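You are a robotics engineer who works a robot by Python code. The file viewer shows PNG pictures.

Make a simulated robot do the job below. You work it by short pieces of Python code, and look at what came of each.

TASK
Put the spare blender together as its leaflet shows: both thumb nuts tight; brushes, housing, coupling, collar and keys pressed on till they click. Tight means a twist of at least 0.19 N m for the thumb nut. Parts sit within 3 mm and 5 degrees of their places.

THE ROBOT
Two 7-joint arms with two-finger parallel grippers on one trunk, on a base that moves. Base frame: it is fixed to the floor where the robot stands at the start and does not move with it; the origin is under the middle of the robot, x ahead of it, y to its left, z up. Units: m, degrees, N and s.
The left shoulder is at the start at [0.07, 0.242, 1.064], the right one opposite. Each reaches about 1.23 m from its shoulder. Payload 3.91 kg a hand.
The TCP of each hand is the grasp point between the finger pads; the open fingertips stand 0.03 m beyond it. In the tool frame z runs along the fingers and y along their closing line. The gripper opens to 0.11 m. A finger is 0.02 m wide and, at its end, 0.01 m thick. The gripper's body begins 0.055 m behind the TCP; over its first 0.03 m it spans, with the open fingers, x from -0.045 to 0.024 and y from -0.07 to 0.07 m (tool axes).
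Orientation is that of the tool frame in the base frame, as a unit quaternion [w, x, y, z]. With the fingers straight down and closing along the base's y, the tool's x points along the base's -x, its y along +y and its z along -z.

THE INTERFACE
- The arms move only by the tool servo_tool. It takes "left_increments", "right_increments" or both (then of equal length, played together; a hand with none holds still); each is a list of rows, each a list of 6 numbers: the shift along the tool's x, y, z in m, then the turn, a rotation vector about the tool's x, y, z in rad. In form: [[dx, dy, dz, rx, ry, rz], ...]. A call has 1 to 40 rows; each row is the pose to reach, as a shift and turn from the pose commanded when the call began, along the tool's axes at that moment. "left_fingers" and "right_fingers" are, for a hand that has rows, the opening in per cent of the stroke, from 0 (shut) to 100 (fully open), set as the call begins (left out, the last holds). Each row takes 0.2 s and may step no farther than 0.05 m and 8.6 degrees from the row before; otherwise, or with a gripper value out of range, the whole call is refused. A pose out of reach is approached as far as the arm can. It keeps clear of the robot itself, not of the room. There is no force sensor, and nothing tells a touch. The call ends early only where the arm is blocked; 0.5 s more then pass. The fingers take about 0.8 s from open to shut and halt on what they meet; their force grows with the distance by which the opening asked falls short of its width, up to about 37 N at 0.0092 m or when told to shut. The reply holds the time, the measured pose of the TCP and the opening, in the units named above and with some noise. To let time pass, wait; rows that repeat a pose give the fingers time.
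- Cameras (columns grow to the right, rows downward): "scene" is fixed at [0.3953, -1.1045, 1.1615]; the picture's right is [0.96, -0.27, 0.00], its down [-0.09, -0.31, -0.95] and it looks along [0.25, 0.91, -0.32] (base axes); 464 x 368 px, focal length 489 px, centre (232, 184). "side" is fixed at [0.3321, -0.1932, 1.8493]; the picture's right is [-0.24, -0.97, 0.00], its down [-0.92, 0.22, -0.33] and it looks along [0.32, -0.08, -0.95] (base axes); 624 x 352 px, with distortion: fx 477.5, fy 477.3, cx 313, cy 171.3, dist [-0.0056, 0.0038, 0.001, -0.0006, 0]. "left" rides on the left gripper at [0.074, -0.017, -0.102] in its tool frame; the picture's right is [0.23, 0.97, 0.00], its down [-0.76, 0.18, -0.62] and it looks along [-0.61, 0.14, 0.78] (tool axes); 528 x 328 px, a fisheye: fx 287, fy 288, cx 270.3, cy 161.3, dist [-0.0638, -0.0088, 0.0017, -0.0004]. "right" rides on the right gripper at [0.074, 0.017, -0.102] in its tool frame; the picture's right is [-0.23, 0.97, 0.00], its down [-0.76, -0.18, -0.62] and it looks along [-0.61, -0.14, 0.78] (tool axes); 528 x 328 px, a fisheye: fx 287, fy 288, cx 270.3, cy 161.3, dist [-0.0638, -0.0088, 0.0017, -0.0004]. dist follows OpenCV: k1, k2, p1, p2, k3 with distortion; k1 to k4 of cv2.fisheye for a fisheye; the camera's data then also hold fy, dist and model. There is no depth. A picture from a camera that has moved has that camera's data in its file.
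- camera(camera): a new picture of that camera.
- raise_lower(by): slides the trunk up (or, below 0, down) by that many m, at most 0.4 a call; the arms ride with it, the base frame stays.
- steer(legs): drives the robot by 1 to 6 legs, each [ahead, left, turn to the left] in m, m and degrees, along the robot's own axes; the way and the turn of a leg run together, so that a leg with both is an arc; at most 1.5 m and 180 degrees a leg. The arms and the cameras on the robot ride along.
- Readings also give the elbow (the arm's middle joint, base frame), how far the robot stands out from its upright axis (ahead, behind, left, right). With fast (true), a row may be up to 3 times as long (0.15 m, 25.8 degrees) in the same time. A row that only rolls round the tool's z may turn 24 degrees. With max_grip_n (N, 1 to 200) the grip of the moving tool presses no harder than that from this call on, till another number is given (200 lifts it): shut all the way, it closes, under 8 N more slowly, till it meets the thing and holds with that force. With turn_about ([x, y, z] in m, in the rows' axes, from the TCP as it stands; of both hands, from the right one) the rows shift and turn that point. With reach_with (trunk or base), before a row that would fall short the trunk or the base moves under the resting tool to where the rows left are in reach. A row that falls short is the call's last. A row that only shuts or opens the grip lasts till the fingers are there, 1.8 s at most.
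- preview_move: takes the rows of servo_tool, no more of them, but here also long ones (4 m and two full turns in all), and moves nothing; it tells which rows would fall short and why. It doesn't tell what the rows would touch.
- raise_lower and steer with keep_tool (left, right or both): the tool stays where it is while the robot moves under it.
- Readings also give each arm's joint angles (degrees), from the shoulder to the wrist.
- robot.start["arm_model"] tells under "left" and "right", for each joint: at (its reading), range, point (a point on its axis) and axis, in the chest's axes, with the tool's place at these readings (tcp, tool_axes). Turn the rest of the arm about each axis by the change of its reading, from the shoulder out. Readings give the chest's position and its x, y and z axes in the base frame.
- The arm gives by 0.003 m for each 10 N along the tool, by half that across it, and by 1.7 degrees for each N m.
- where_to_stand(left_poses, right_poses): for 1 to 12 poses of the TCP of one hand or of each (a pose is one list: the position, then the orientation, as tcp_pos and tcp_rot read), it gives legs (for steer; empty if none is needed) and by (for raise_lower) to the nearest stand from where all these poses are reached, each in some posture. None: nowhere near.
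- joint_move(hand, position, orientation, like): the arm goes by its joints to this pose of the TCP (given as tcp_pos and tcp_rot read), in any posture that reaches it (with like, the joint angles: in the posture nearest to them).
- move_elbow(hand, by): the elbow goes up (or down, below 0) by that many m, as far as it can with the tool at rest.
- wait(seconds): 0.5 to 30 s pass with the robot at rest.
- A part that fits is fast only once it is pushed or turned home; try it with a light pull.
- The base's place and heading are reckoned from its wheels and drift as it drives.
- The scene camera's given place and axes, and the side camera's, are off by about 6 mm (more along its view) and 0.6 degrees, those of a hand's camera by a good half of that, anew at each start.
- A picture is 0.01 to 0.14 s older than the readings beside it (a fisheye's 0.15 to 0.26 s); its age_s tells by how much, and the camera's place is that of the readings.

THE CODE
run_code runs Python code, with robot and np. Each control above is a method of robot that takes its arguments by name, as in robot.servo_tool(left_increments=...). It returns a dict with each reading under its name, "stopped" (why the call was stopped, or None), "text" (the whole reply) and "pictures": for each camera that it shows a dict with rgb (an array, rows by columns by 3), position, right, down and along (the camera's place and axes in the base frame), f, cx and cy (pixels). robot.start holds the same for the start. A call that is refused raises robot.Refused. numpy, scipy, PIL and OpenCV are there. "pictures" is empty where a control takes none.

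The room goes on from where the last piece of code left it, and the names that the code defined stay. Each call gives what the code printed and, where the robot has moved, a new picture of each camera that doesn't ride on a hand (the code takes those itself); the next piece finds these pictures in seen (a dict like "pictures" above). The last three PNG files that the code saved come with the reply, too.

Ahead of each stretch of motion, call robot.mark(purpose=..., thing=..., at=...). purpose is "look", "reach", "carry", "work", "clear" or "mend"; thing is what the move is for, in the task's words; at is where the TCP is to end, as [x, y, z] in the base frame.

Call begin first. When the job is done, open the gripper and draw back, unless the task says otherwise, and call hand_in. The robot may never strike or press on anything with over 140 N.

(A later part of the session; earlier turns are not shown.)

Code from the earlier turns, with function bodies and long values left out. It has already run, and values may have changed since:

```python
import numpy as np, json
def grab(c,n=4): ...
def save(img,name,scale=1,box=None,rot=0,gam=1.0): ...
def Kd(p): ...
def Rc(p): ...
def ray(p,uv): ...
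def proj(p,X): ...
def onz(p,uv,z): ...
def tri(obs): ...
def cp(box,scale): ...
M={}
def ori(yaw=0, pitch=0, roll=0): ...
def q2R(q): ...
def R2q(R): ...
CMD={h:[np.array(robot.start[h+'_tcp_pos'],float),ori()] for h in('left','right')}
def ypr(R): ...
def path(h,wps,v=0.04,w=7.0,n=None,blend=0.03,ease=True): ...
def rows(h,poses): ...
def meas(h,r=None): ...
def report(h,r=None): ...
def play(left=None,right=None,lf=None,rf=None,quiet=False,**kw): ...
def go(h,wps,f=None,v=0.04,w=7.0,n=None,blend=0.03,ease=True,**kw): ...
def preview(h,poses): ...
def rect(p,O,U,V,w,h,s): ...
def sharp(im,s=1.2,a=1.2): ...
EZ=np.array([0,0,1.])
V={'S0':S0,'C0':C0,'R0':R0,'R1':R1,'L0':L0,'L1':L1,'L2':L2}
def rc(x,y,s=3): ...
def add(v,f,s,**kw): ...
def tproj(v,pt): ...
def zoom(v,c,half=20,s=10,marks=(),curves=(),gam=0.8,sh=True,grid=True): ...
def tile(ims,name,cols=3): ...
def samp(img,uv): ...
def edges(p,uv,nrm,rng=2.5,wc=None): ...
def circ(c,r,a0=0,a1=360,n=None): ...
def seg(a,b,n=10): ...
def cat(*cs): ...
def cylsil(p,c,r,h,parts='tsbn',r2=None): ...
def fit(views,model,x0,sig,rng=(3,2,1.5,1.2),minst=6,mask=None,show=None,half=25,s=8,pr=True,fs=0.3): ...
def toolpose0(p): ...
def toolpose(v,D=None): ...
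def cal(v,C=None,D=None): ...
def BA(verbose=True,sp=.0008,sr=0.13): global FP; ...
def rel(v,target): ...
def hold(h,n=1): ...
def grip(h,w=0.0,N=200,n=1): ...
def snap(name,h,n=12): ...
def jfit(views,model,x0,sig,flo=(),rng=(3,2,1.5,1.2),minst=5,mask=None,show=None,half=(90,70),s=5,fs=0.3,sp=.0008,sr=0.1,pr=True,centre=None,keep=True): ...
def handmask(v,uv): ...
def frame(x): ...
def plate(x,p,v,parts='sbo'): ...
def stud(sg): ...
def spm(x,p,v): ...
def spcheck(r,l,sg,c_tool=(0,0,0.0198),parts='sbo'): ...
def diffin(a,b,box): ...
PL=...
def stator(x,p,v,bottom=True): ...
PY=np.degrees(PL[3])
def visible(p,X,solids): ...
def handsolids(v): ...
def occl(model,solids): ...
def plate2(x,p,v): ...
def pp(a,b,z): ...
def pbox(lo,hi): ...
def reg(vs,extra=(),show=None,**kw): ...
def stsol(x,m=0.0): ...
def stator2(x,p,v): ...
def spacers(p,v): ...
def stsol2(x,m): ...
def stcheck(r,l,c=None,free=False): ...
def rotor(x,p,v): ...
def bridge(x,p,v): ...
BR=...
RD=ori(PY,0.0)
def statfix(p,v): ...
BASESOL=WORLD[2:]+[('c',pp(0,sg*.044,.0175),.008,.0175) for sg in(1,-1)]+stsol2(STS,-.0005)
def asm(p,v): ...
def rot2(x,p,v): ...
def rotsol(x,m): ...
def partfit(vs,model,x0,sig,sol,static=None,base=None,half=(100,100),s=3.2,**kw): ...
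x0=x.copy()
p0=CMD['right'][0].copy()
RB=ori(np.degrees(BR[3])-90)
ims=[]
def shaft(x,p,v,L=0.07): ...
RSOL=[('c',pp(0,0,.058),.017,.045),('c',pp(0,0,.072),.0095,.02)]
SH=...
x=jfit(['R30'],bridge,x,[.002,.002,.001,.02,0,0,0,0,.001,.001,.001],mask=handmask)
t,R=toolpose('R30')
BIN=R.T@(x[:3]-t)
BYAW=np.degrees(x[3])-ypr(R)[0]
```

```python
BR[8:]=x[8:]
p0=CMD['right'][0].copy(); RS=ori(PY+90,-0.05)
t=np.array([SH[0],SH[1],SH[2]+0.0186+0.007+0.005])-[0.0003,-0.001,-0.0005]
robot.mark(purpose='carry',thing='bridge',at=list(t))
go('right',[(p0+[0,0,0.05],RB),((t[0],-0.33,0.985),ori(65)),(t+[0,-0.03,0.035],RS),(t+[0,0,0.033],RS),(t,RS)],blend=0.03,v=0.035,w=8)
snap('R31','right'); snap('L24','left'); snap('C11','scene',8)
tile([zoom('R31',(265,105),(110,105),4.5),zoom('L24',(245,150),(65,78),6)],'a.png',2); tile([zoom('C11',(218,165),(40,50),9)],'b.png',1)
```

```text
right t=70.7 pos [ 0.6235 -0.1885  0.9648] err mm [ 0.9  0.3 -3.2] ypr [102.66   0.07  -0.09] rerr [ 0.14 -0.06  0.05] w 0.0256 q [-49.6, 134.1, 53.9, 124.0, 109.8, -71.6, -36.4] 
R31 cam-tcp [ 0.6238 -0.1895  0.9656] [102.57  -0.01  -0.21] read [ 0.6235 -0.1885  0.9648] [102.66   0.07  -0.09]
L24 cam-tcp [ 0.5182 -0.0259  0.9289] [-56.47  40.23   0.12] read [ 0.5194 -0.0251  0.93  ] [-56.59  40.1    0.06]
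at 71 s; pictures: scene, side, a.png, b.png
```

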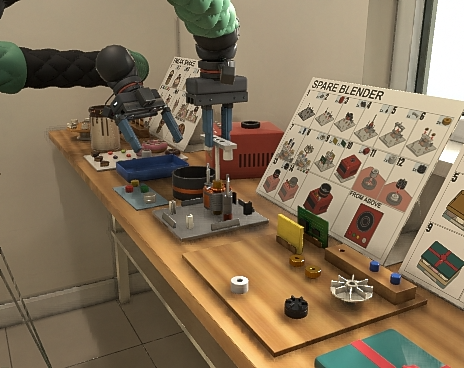

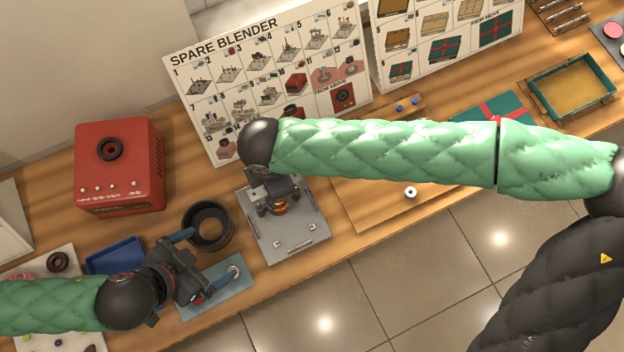

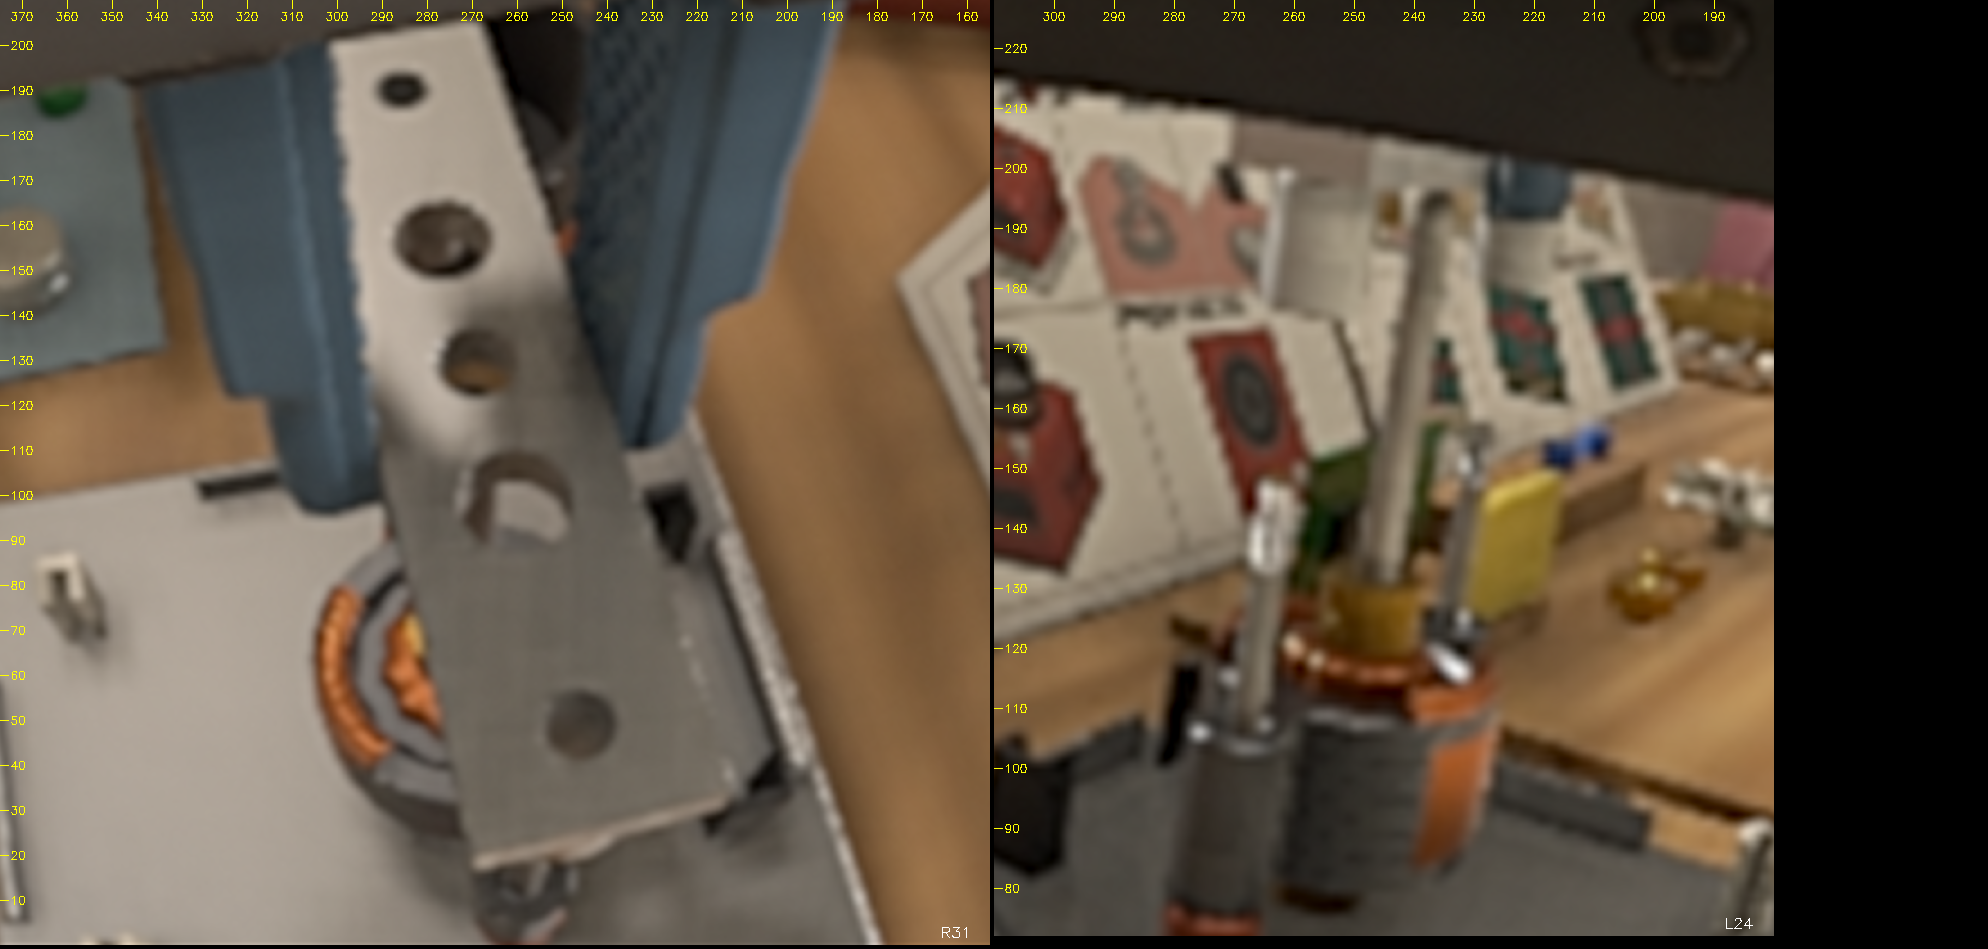

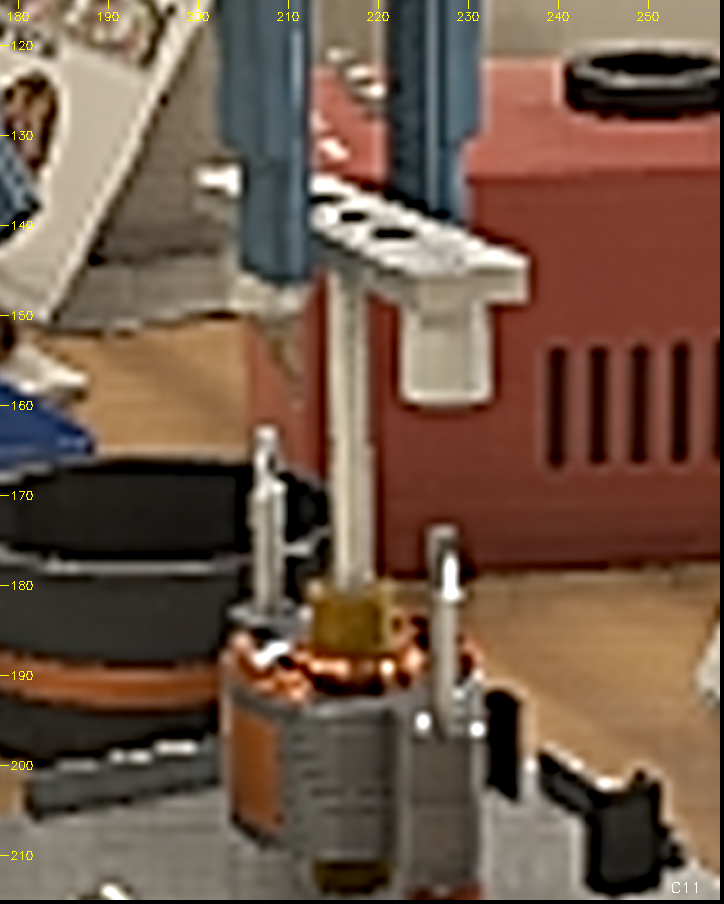

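```python
# extra: x[11] thickness, x[12] foot r, x[13] total height
def bridge2(x,p,v):
    o,ex,ey=frame(x); cs=[]
    if V[v]['cam']!='left': cs.append(bridge(x,p,v))
    for sg in(1,-1):
        cs.append(cylsil(p,o+sg*x[4]*ey-x[11]*EZ,x[12],x[13]-x[11],'sb'))
        if V[v]['cam']!='right':
            b=o-x[11]*EZ
            cs+= [seg(b+sg*x[7]*ex-.95*x[6]*ey,b+sg*x[7]*ex+.95*x[6]*ey,16),seg(b+sg*x[6]*ey-.85*x[7]*ex,b+sg*x[6]*ey+.85*x[7]*ex,6)]
    return cat(*cs)
def brsol(x,m):
    o,ex,ey=frame(x); return [('b',o,np.array([ex,ey,EZ]).T,(-x[7]-m,-x[6]-m,-x[11]-m),(x[7]+m,x[6]+m,m))]+[('c',o+sg*x[4]*ey-x[11]*EZ,x[12]+m,x[13]-x[11]+m) for sg in(1,-1)]
def asm2(p,v): return cat(asm(p,v),shaft(SH,p,v))
def brcheck(r,l,c,free=False):
    t,R=toolpose0(r); t=(t+V[r]['meas'][0])/2
    x0=BR2.copy(); x0[:3]=t+R@BIN; x0[3]=np.radians(ypr(R)[0]-90+BYAW-90)
    x=partfit([r,l,c],bridge2,x0,[.002,.002,.002,.005,0,0,0,0,0,0,0,.001*free,.001*free,.001*free],brsol,static=asm2,base=BASESOL+RSOL,half=(90,105),s=3.6)
    o,ex,ey=frame(x); dz=[0,0,x[13]]; t,R=toolpose(r)
    print('in tool',R.T@(x[:3]-t),'dyaw %.2f'%np.degrees(PL[3]-x[3]),'tip',((SH[:3]-o+[0,0,x[11]])*1e3).round(2),'L',((stud(1)-o-x[4]*ey+dz)*1e3).round(2),'R',((stud(-1)-o+x[4]*ey+dz)*1e3).round(2))
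    return x
BR2=np.r_[BR,.007,.009,.030]
x=brcheck('R31','L24','C11',True); BR2[11:]=x[11:]
```

```text
fit [0.62361, -0.18996, 0.94747, 0.22198, 0.04398, 0.01797, 0.05531, 0.01337, 0.00349, 0.00602, 0.00447, 0.0077, 0.00922, 0.02971] sd [0.14, 0.24, 0.16, 2.02, 0.41, 0.13, 0.23] [('R31', 148, 0.18), ('L24', 235, 0.27), ('C11', 358, 0.25)]
   R31 tcp [ 0.6234 -0.1899  0.9661] [102.67  -0.01  -0.05] sd [0.16 0.25 0.23] -cam [-0.3 -0.4  0.5] -read [-0.1 -1.4  1.3] -cmd [ 0.9 -1.2 -1.9]
   L24 tcp [ 0.5198 -0.0267  0.9296] [-56.51  40.1    0.09] sd [0.33 0.29 0.29] -cam [ 1.6 -0.8  0.7] -read [ 0.4 -1.6 -0.4] -cmd [-0.6 -1.1 -1.8]
in tool [ 0.0001 -0.0001  0.0186] dyaw -0.11 tip [-0.75  0.19 -2.85] L [ -0.45   0.82 -31.1 ] R [ -0.61   0.75 -31.1 ]
at 71 s; pictures: a.png
```

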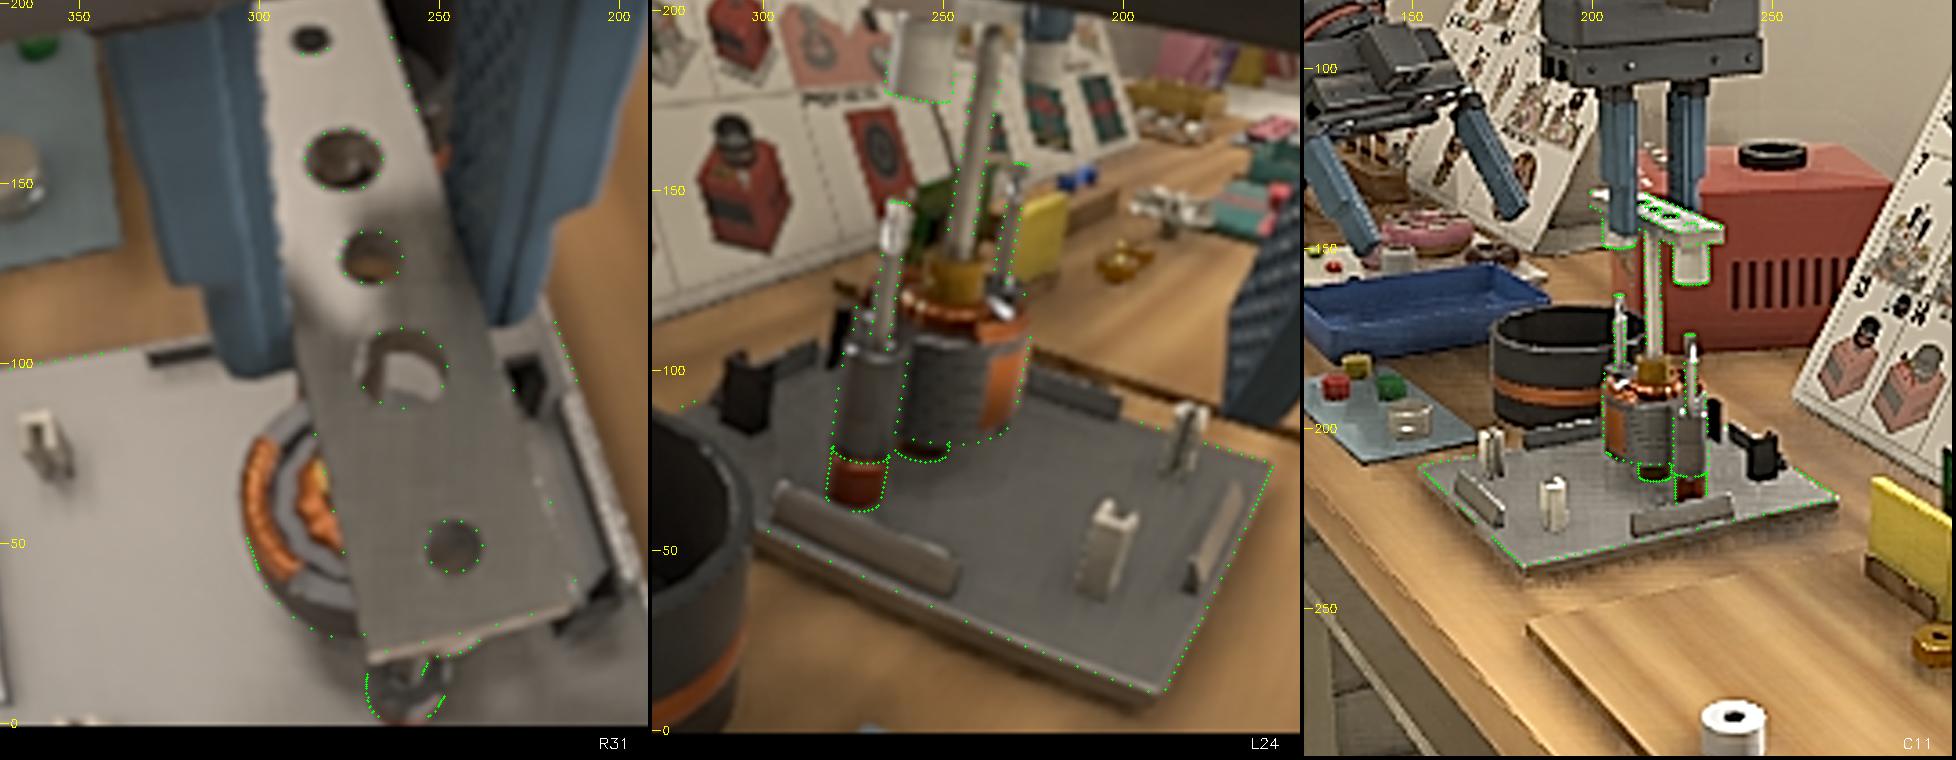

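```python
p0=CMD['right'][0].copy(); RS=ori(PY+89.9,-0.05)
play(right=[(p0+[-0.0007,0.0004,-dz],RS) for dz in(.0008,.003,.006,.009)])
snap('R32','right')
d1=diffin('R31','R32',(235,38,258,60)); d2=diffin('R31','R32',(275,182,297,197)); print(d1,d2)
snap('L25','left'); snap('C12','scene',8)
x=brcheck('R32','L25','C12')
tile([zoom('R32',(265,125),(70,80),6)],'b.png',1)
```

```text
right t=71.7 pos [ 0.6217 -0.1894  0.9571] err mm [-0.2 -1.  -1.9] ypr [102.5  -0.    0. ] rerr [ 0.05  0.01 -0.01] w 0.0256 q [-50.0, 134.1, 53.4, 124.4, 109.1, -71.0, -36.0] 
R32 cam-tcp [ 0.6213 -0.1895  0.9573] [102.59  -0.01  -0.11] read [ 0.6217 -0.1894  0.9571] [102.5  -0.    0. ]
(array([-0.2903,  0.0815], dtype=float32), 0.9175361561935437) (array([-0.0098,  0.0038], dtype=float32), 0.9994725683814525)
L25 cam-tcp [ 0.5185 -0.026   0.929 ] [-56.47  40.23   0.11] read [ 0.5196 -0.0252  0.93  ] [-56.59  40.1    0.06]
fit [0.62227, -0.18994, 0.93981, 0.21909, 0.04398, 0.01797, 0.05531, 0.01337, 0.00349, 0.00602, 0.00447, 0.0077, 0.00922, 0.02971] sd [0.14, 0.21, 0.11, 1.93] [('R32', 146, 0.23), ('L25', 250, 0.28), ('C12', 357, 0.27)]
   R32 tcp [ 0.6221 -0.1899  0.9586] [102.56   0.11  -0.07] sd [0.16 0.23 0.23] -cam [ 0.8 -0.4  1.3] -read [ 0.4 -0.5  1.5] -cmd [ 0.2 -1.6 -0.4]
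   L25 tcp [ 0.5203 -0.0268  0.9292] [-56.48  40.12   0.04] sd [0.32 0.27 0.28] -cam [ 1.8 -0.8  0.2] -read [ 0.7 -1.6 -0.8] -cmd [-0.1 -1.2 -2.2]
in tool [ 0.0001 -0.0001  0.0188] dyaw 0.06 tip [0.59 0.16 4.81] L [  0.76   0.77 -23.43] R [  0.86   0.75 -23.43]
at 72 s; pictures: scene, side, a.png, b.png
```

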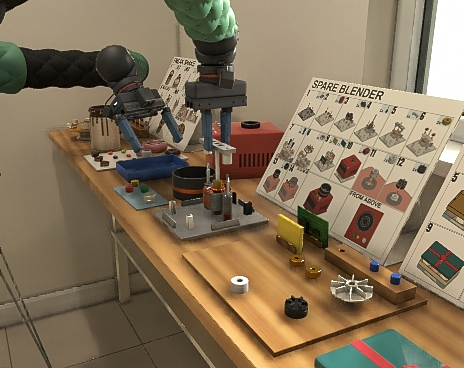

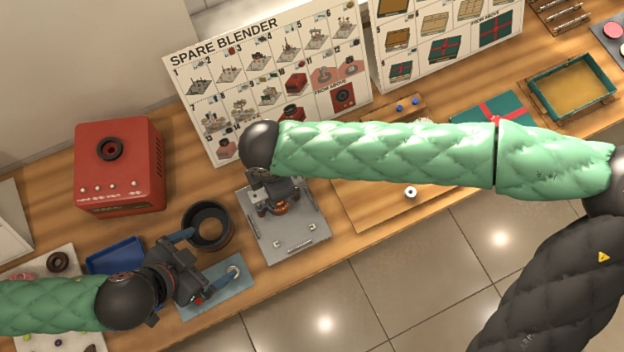

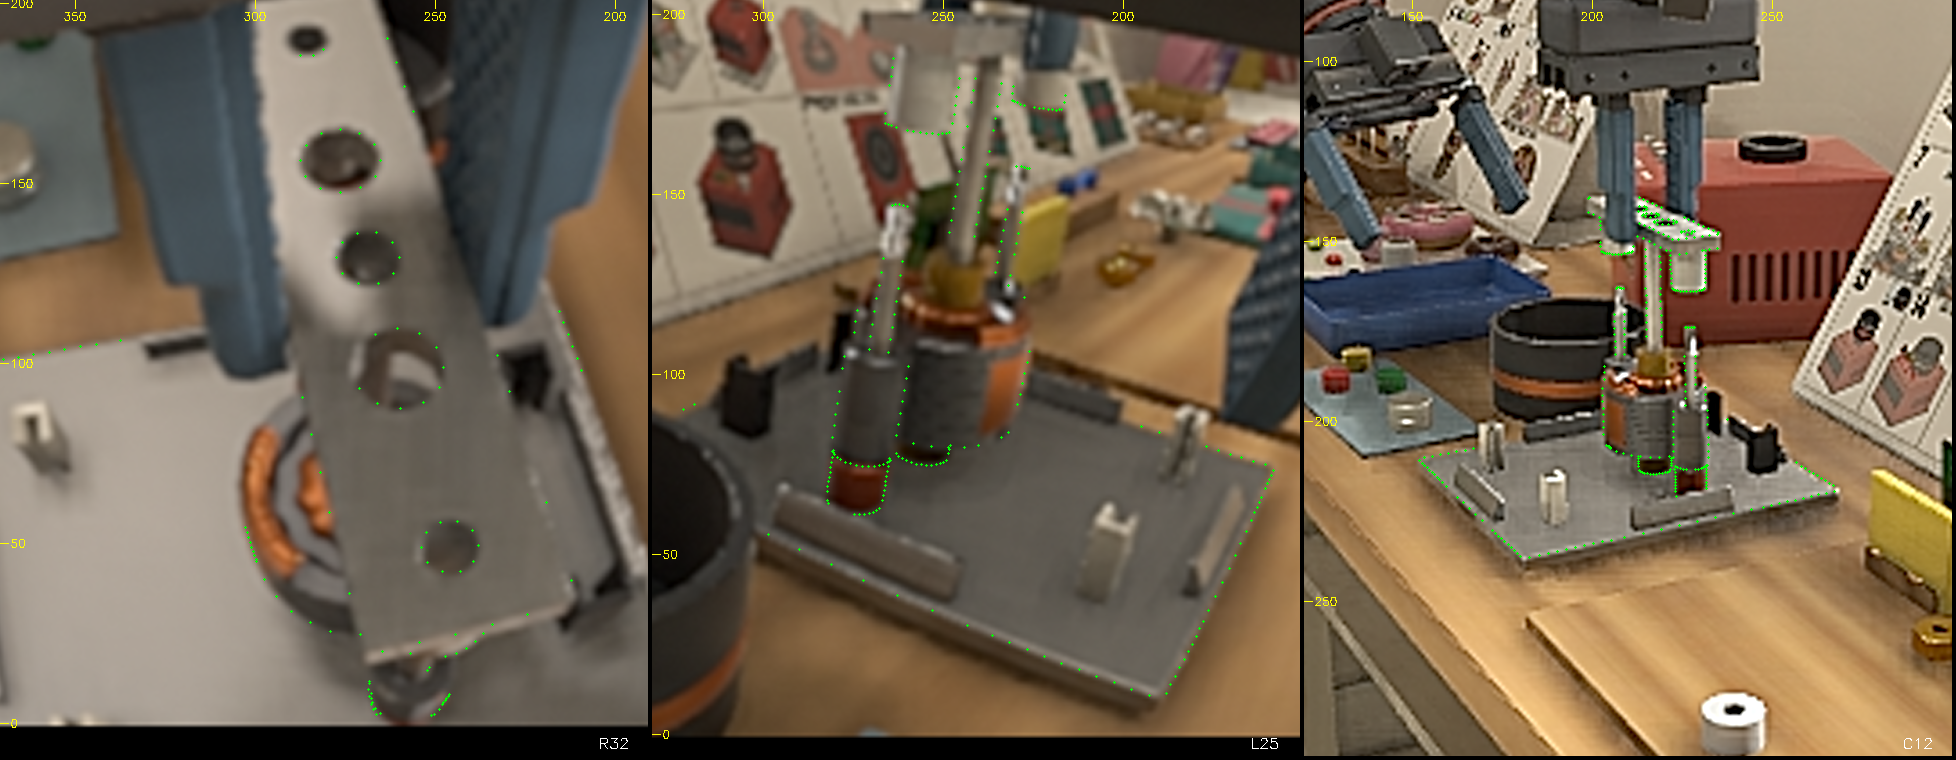

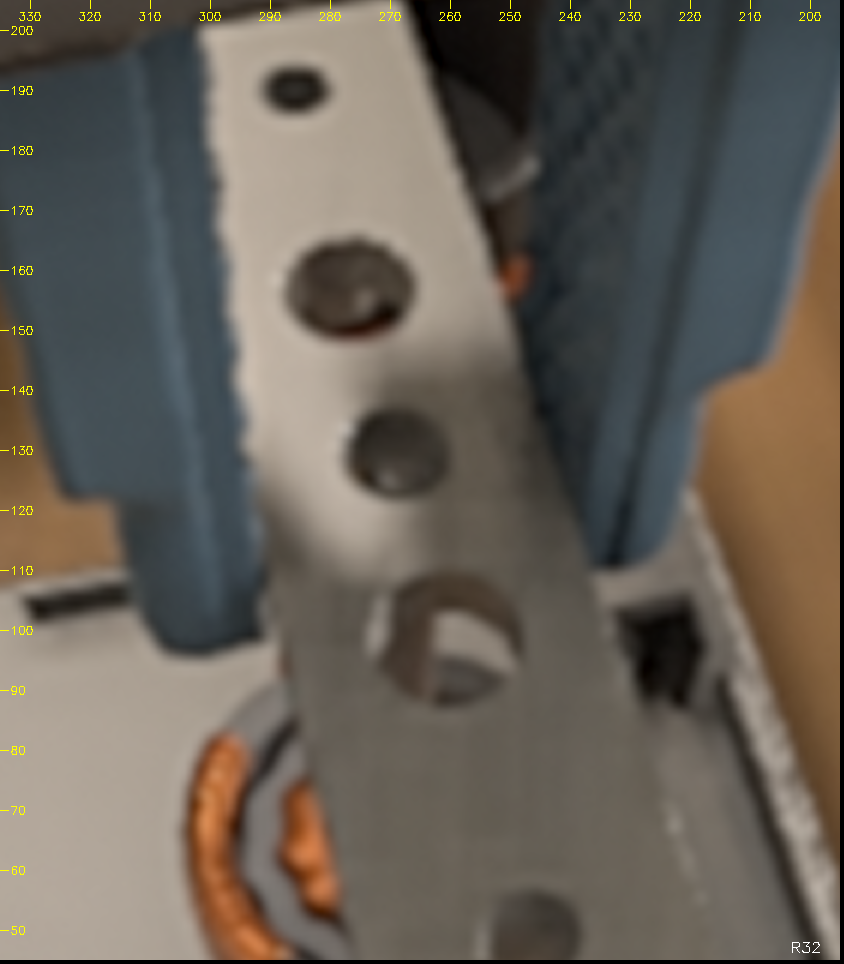

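```python
go('right',[(CMD['right'][0]+[0.0005,0.0007,-0.0212],RS)],v=0.009)
snap('R33','right'); snap('L26','left'); snap('C13','scene',8)
x=brcheck('R33','L26','C13'); print(diffin('R31','R33',(275,182,297,197)))
```

```text
right t=72.8 pos [ 0.6238 -0.1877  0.9369] err mm [ 1.4 -0.  -0.9] ypr [102.66   0.07  -0.09] rerr [ 0.14 -0.06  0.15] w 0.0256 q [-51.3, 134.5, 52.3, 124.6, 107.4, -69.2, -35.3] 
R33 cam-tcp [ 0.6233 -0.1896  0.9362] [102.64  -0.08  -0.18] read [ 0.6238 -0.1877  0.9369] [102.66   0.07  -0.09]
L26 cam-tcp [ 0.5185 -0.026   0.929 ] [-56.47  40.23   0.11] read [ 0.5196 -0.0252  0.93  ] [-56.59  40.1    0.06]
fit [0.62326, -0.18859, 0.91841, 0.22101, 0.04398, 0.01797, 0.05531, 0.01337, 0.00349, 0.00602, 0.00447, 0.0077, 0.00922, 0.02971] sd [0.1, 0.16, 0.12, 1.97] [('R33', 151, 0.24), ('L26', 244, 0.26), ('C13', 334, 0.27)]
   R33 tcp [ 0.623  -0.1889  0.9381] [102.7    0.05  -0.04] sd [0.1  0.19 0.22] -cam [-0.3  0.8  1.8] -read [-0.8 -1.2  1.2] -cmd [ 0.6 -1.2  0.3]
   L26 tcp [ 0.5203 -0.0269  0.9291] [-56.49  40.11   0.05] sd [0.34 0.29 0.29] -cam [ 1.7 -0.9  0.1] -read [ 0.7 -1.7 -0.9] -cmd [-0.1 -1.2 -2.3]
in tool [-0.0002 -0.0003  0.0197] dyaw -0.05 tip [-0.4  -1.19 26.21] L [-0.15 -0.56 -2.04] R [-0.22 -0.62 -2.04]
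(array([-0.0037,  0.002 ], dtype=float32), 0.9996411656952783)
at 73 s; pictures: scene, side, a.png
```

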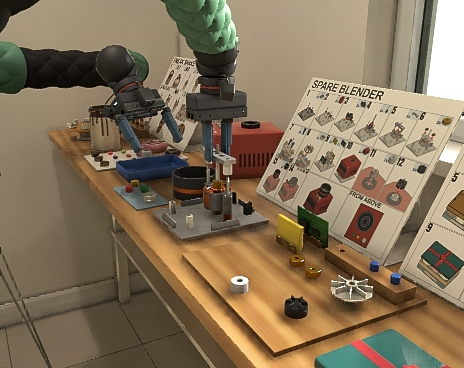

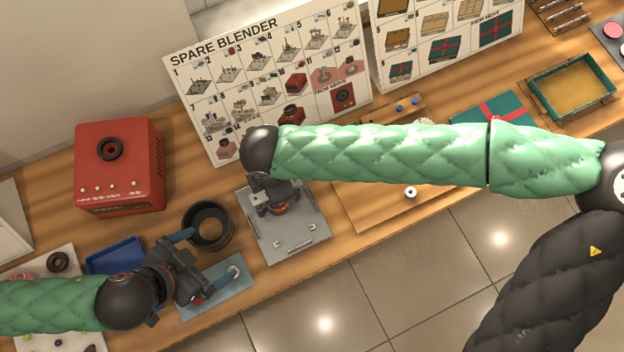

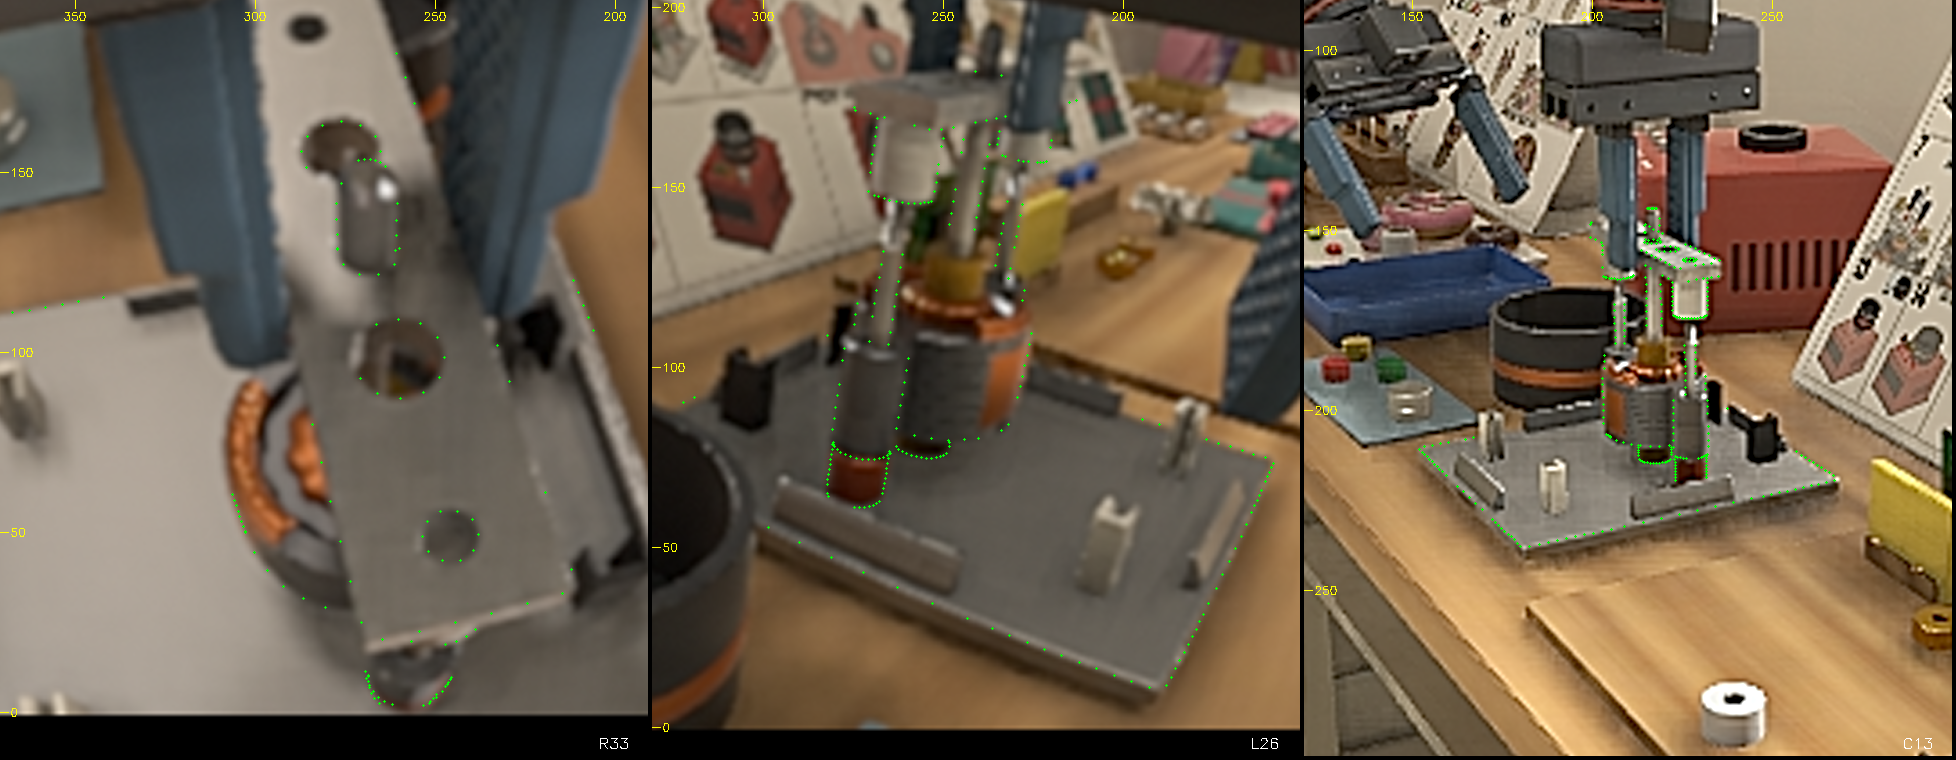

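```python
go('right',[(CMD['right'][0]+[-0.0001,-0.0003,-0.009],RS)],n=3,ease=False)
snap('R34','right'); d,cc=diffin('R31','R34',(275,182,297,197)); print(d,cc)
ez=(toolpose0('R34')[0][2]+meas('right')[0][2])/2-CMD['right'][0][2]; print(ez)
if np.abs(d).max()<0.4 and ez<0.0005:
    t=CMD['right'][0]+[0,0,-0.0362]
    robot.mark(purpose='carry',thing='bridge',at=list(t))
    go('right',[(t,RS)],v=0.009)
    snap('R35','right'); snap('L27','left'); snap('C14','scene',8)
    x=brcheck('R35','L27','C14')
```

```text
right t=73.8 pos [ 0.6232 -0.1873  0.928 ] err mm [ 0.9  0.7 -0.8] ypr [102.66   0.07  -0.09] rerr [ 0.14 -0.06  0.15] w 0.0256 q [-51.8, 134.7, 51.8, 124.8, 106.6, -68.5, -35.0] 
R34 cam-tcp [ 0.6229 -0.1888  0.9282] [102.61  -0.04  -0.18] read [ 0.6232 -0.1873  0.928 ] [102.66   0.07  -0.09]
[ 0.0724 -0.0083] 0.9973714414692753
-0.0007143278089652982
right t=75.7 pos [ 0.6231 -0.1892  0.8917] err mm [ 0.8 -1.2 -0.9] ypr [102.66   0.09   0.07] rerr [0.12 0.1  0.15] w 0.0256 q [-54.5, 135.1, 50.5, 125.1, 103.4, -66.1, -33.7] 
R35 cam-tcp [ 0.6217 -0.1888  0.8913] [102.71   0.01  -0.02] read [ 0.6231 -0.1892  0.8917] [102.66   0.09   0.07]
L27 cam-tcp [ 0.5184 -0.0259  0.9291] [-56.48  40.23   0.11] read [ 0.5195 -0.0251  0.93  ] [-56.59  40.1    0.06]
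fit [0.62256, -0.18942, 0.87334, 0.22037, 0.04398, 0.01797, 0.05531, 0.01337, 0.00349, 0.00602, 0.00447, 0.0077, 0.00922, 0.02971] sd [0.08, 0.16, 0.12, 2.01] [('R35', 162, 0.21), ('L27', 210, 0.29), ('C14', 305, 0.24)]
   R35 tcp [ 0.6225 -0.1895  0.8924] [102.7    0.09   0.1 ] sd [0.07 0.17 0.16] -cam [ 0.7 -0.7  1.1] -read [-0.6 -0.3  0.7] -cmd [ 0.2 -1.6 -0.2]
   L27 tcp [ 0.5198 -0.0267  0.9294] [-56.44  40.14   0.09] sd [0.34 0.32 0.3 ] -cam [ 1.4 -0.8  0.4] -read [ 0.3 -1.6 -0.6] -cmd [-0.6 -1.1 -2. ]
in tool [-0.0001 -0.0002  0.019 ] dyaw -0.02 tip [ 0.3  -0.36 71.28] L [ 0.52  0.26 43.03] R [ 0.5   0.22 43.03]
at 76 s; pictures: scene, side, a.png
```

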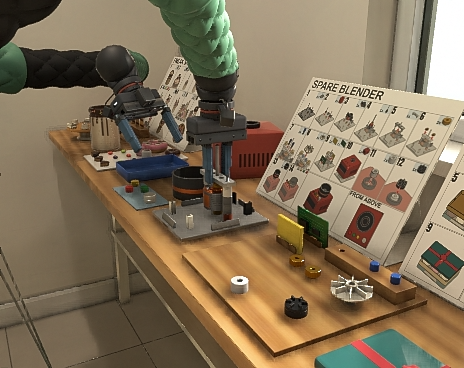

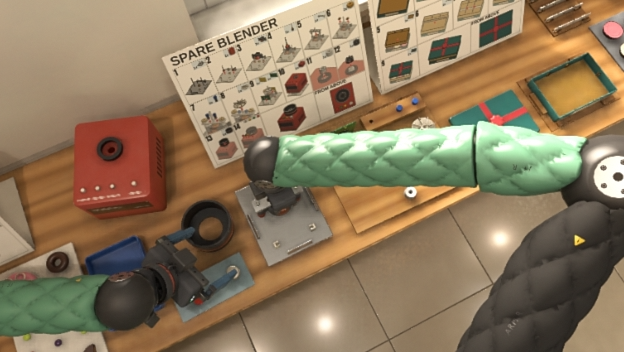

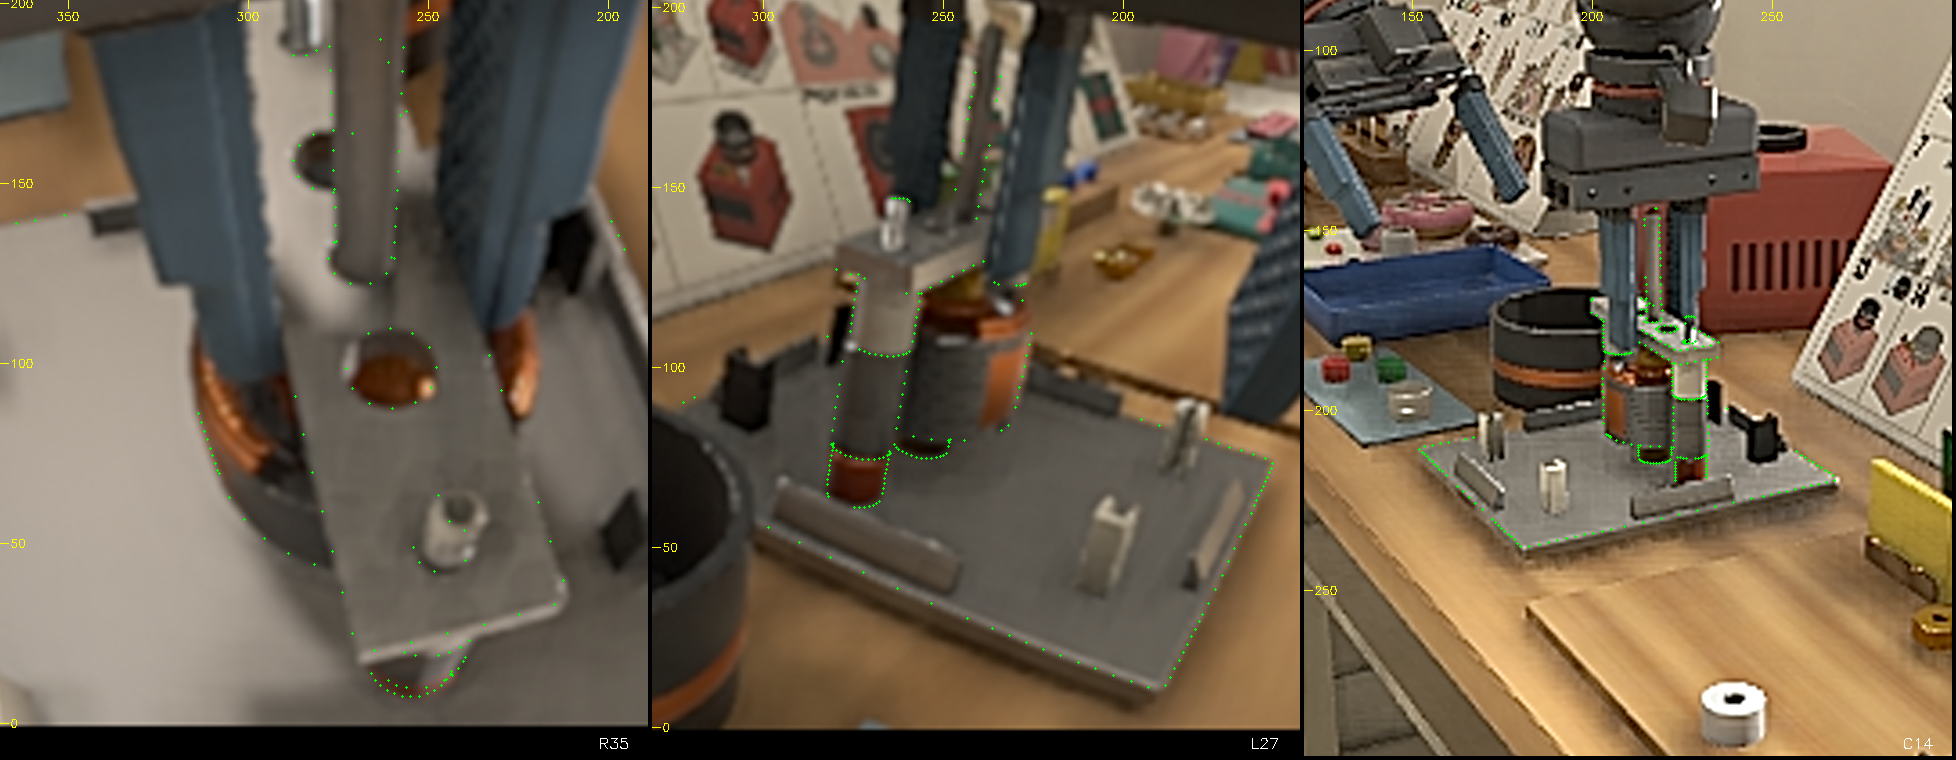

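```python
BRS=x.copy()
def nutm(x,p,v):
    c=np.array(x[:3]); cs=[cylsil(p,c,x[3],x[4],'tsb')]
    if V[v]['cam']=='right': cs.append(circ(c,x[5],n=10))
    return cat(*cs)
ims=[]; NUT={}
for k in('nut1','nut2'):
    NUT[k]=jfit(['R15','R5','C0'],nutm,np.r_[M[k],.012,.009,.003],[.002,.002,.002,.001,.002,.001],mask=handmask,show=ims,half=22,s=9)
tile(ims+[zoom('C14',proj(cal('C14'),M['nut1'])+[8,5],22,9),zoom('L27',proj(cal('L27'),M['nut1']),22,9)],'a.png',4)
```

```text
fit [0.69315, -0.43951, 0.80121, 0.01171, 0.01023, 0.00313] sd [0.15, 0.19, 0.27, 0.16, 0.44, 0.18] [('R15', 40, 0.12), ('R5', 46, 0.2), ('C0', 44, 0.21)]
fit [0.70282, -0.4801, 0.80053, 0.0121, 0.009, 0.00323] sd [0.14, 0.15, 0.27, 0.13, 0.5, 0.23] [('R15', 55, 0.17), ('R5', 52, 0.13), ('C0', 43, 0.18)]
at 76 s; pictures: a.png
```

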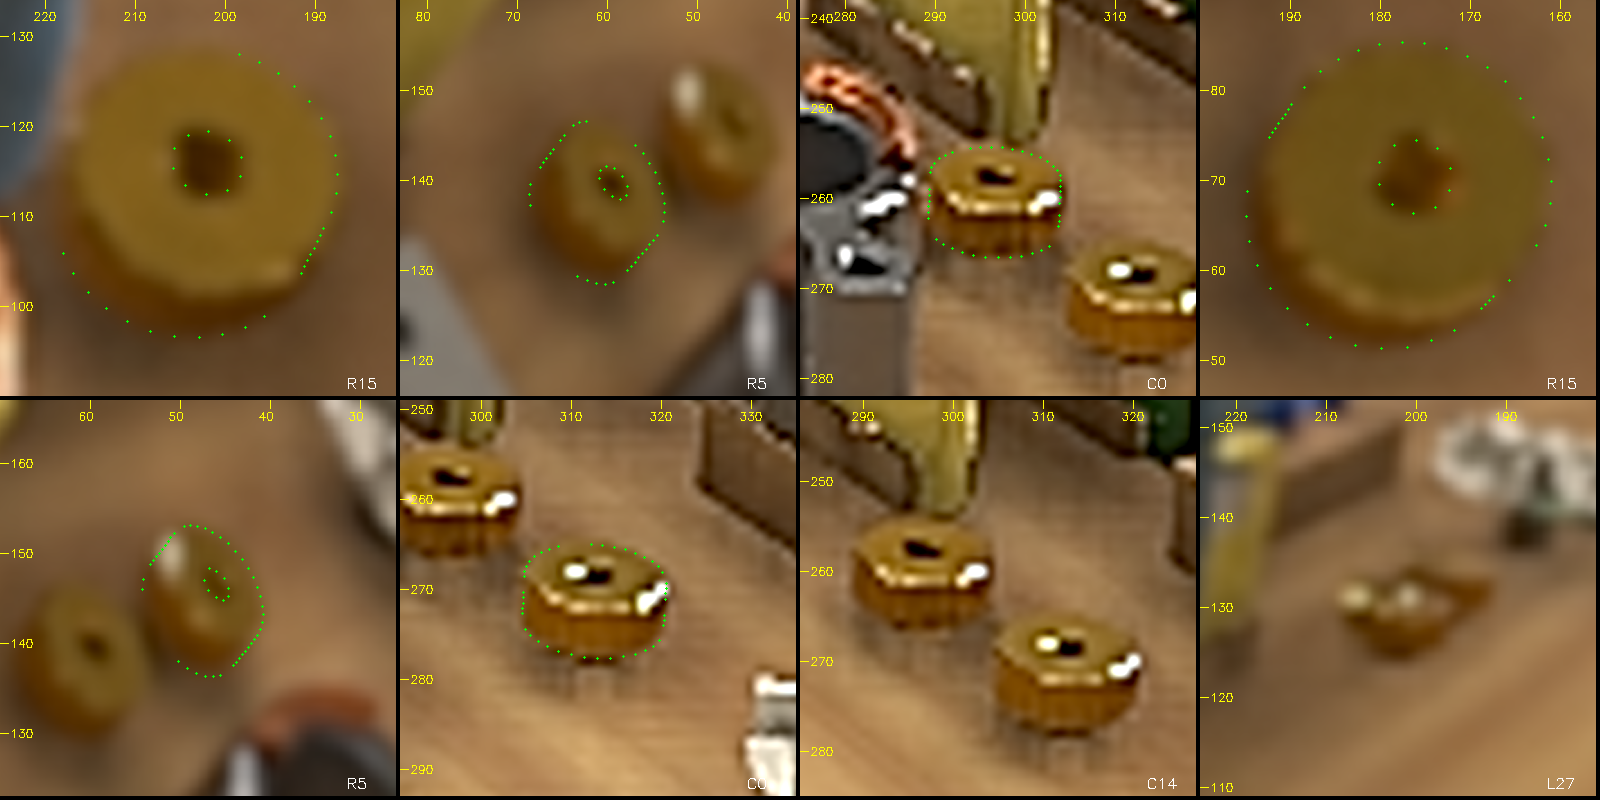

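```python
p0=CMD['right'][0].copy()
robot.mark(purpose='clear',thing='bridge',at=list(p0+[0,0,0.09]))
grip('right',0.038,200)
RN=ori(PY+91)
t=np.array([NUT['nut1'][0],NUT['nut1'][1],0.8212])-[0.0005,-0.0014,-0.0008]
robot.mark(purpose='reach',thing='thumb nut',at=list(t))
go('right',[(p0+[0,0,0.095],RS),((0.665,-0.33,0.975),RN),(t+[0,0,0.075],RN),(t,RN)],blend=0.025,v=0.04)
snap('R36','right'); snap('L28','left')
ims=[]
x=jfit(['R36'],nutm,NUT['nut1'],[.002,.002,0,.001,.001,.001],mask=handmask,show=ims,half=(110,100),s=4.5,rng=(4,3,2,1.5))
t,R=toolpose('R36'); print('in tool',R.T@(x[:3]-t))
ims.append(zoom('L28',(245,140),(60,75),6)); tile(ims,'a.png',2)
```

```text
right t=76.7 pos [ 0.6229 -0.1895  0.8896] err mm [ 0.6 -1.5 -3. ] ypr [102.66  -0.     0.  ] rerr [0.05 0.01 0.15] w 0.0376 q [-54.5, 135.1, 50.4, 125.1, 103.4, -66.1, -33.8] 
right t=80.3 pos [ 0.6945 -0.4374  0.8204] err mm [ 1.8  0.7 -1.6] ypr [103.65   0.09   0.07] rerr [0.07 0.09 0.04] w 0.0376 q [-51.2, 119.5, 35.2, 111.6, 100.3, -65.2, -63.6] 
R36 cam-tcp [ 0.6925 -0.44    0.82  ] [103.67   0.06  -0.  ] read [ 0.6945 -0.4374  0.8204] [103.65   0.09   0.07]
L28 cam-tcp [ 0.5185 -0.0264  0.929 ] [-56.48  40.21   0.12] read [ 0.5196 -0.0255  0.93  ] [-56.59  40.1    0.06]
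fit [0.69264, -0.43998, 0.80121, 0.01176, 0.01012, 0.0036] sd [0.08, 0.12, 0.08, 0.53, 0.12] [('R36', 56, 0.17)]
in tool [ 0.0001 -0.0001  0.0188]
at 80 s; pictures: scene, side, a.png
```

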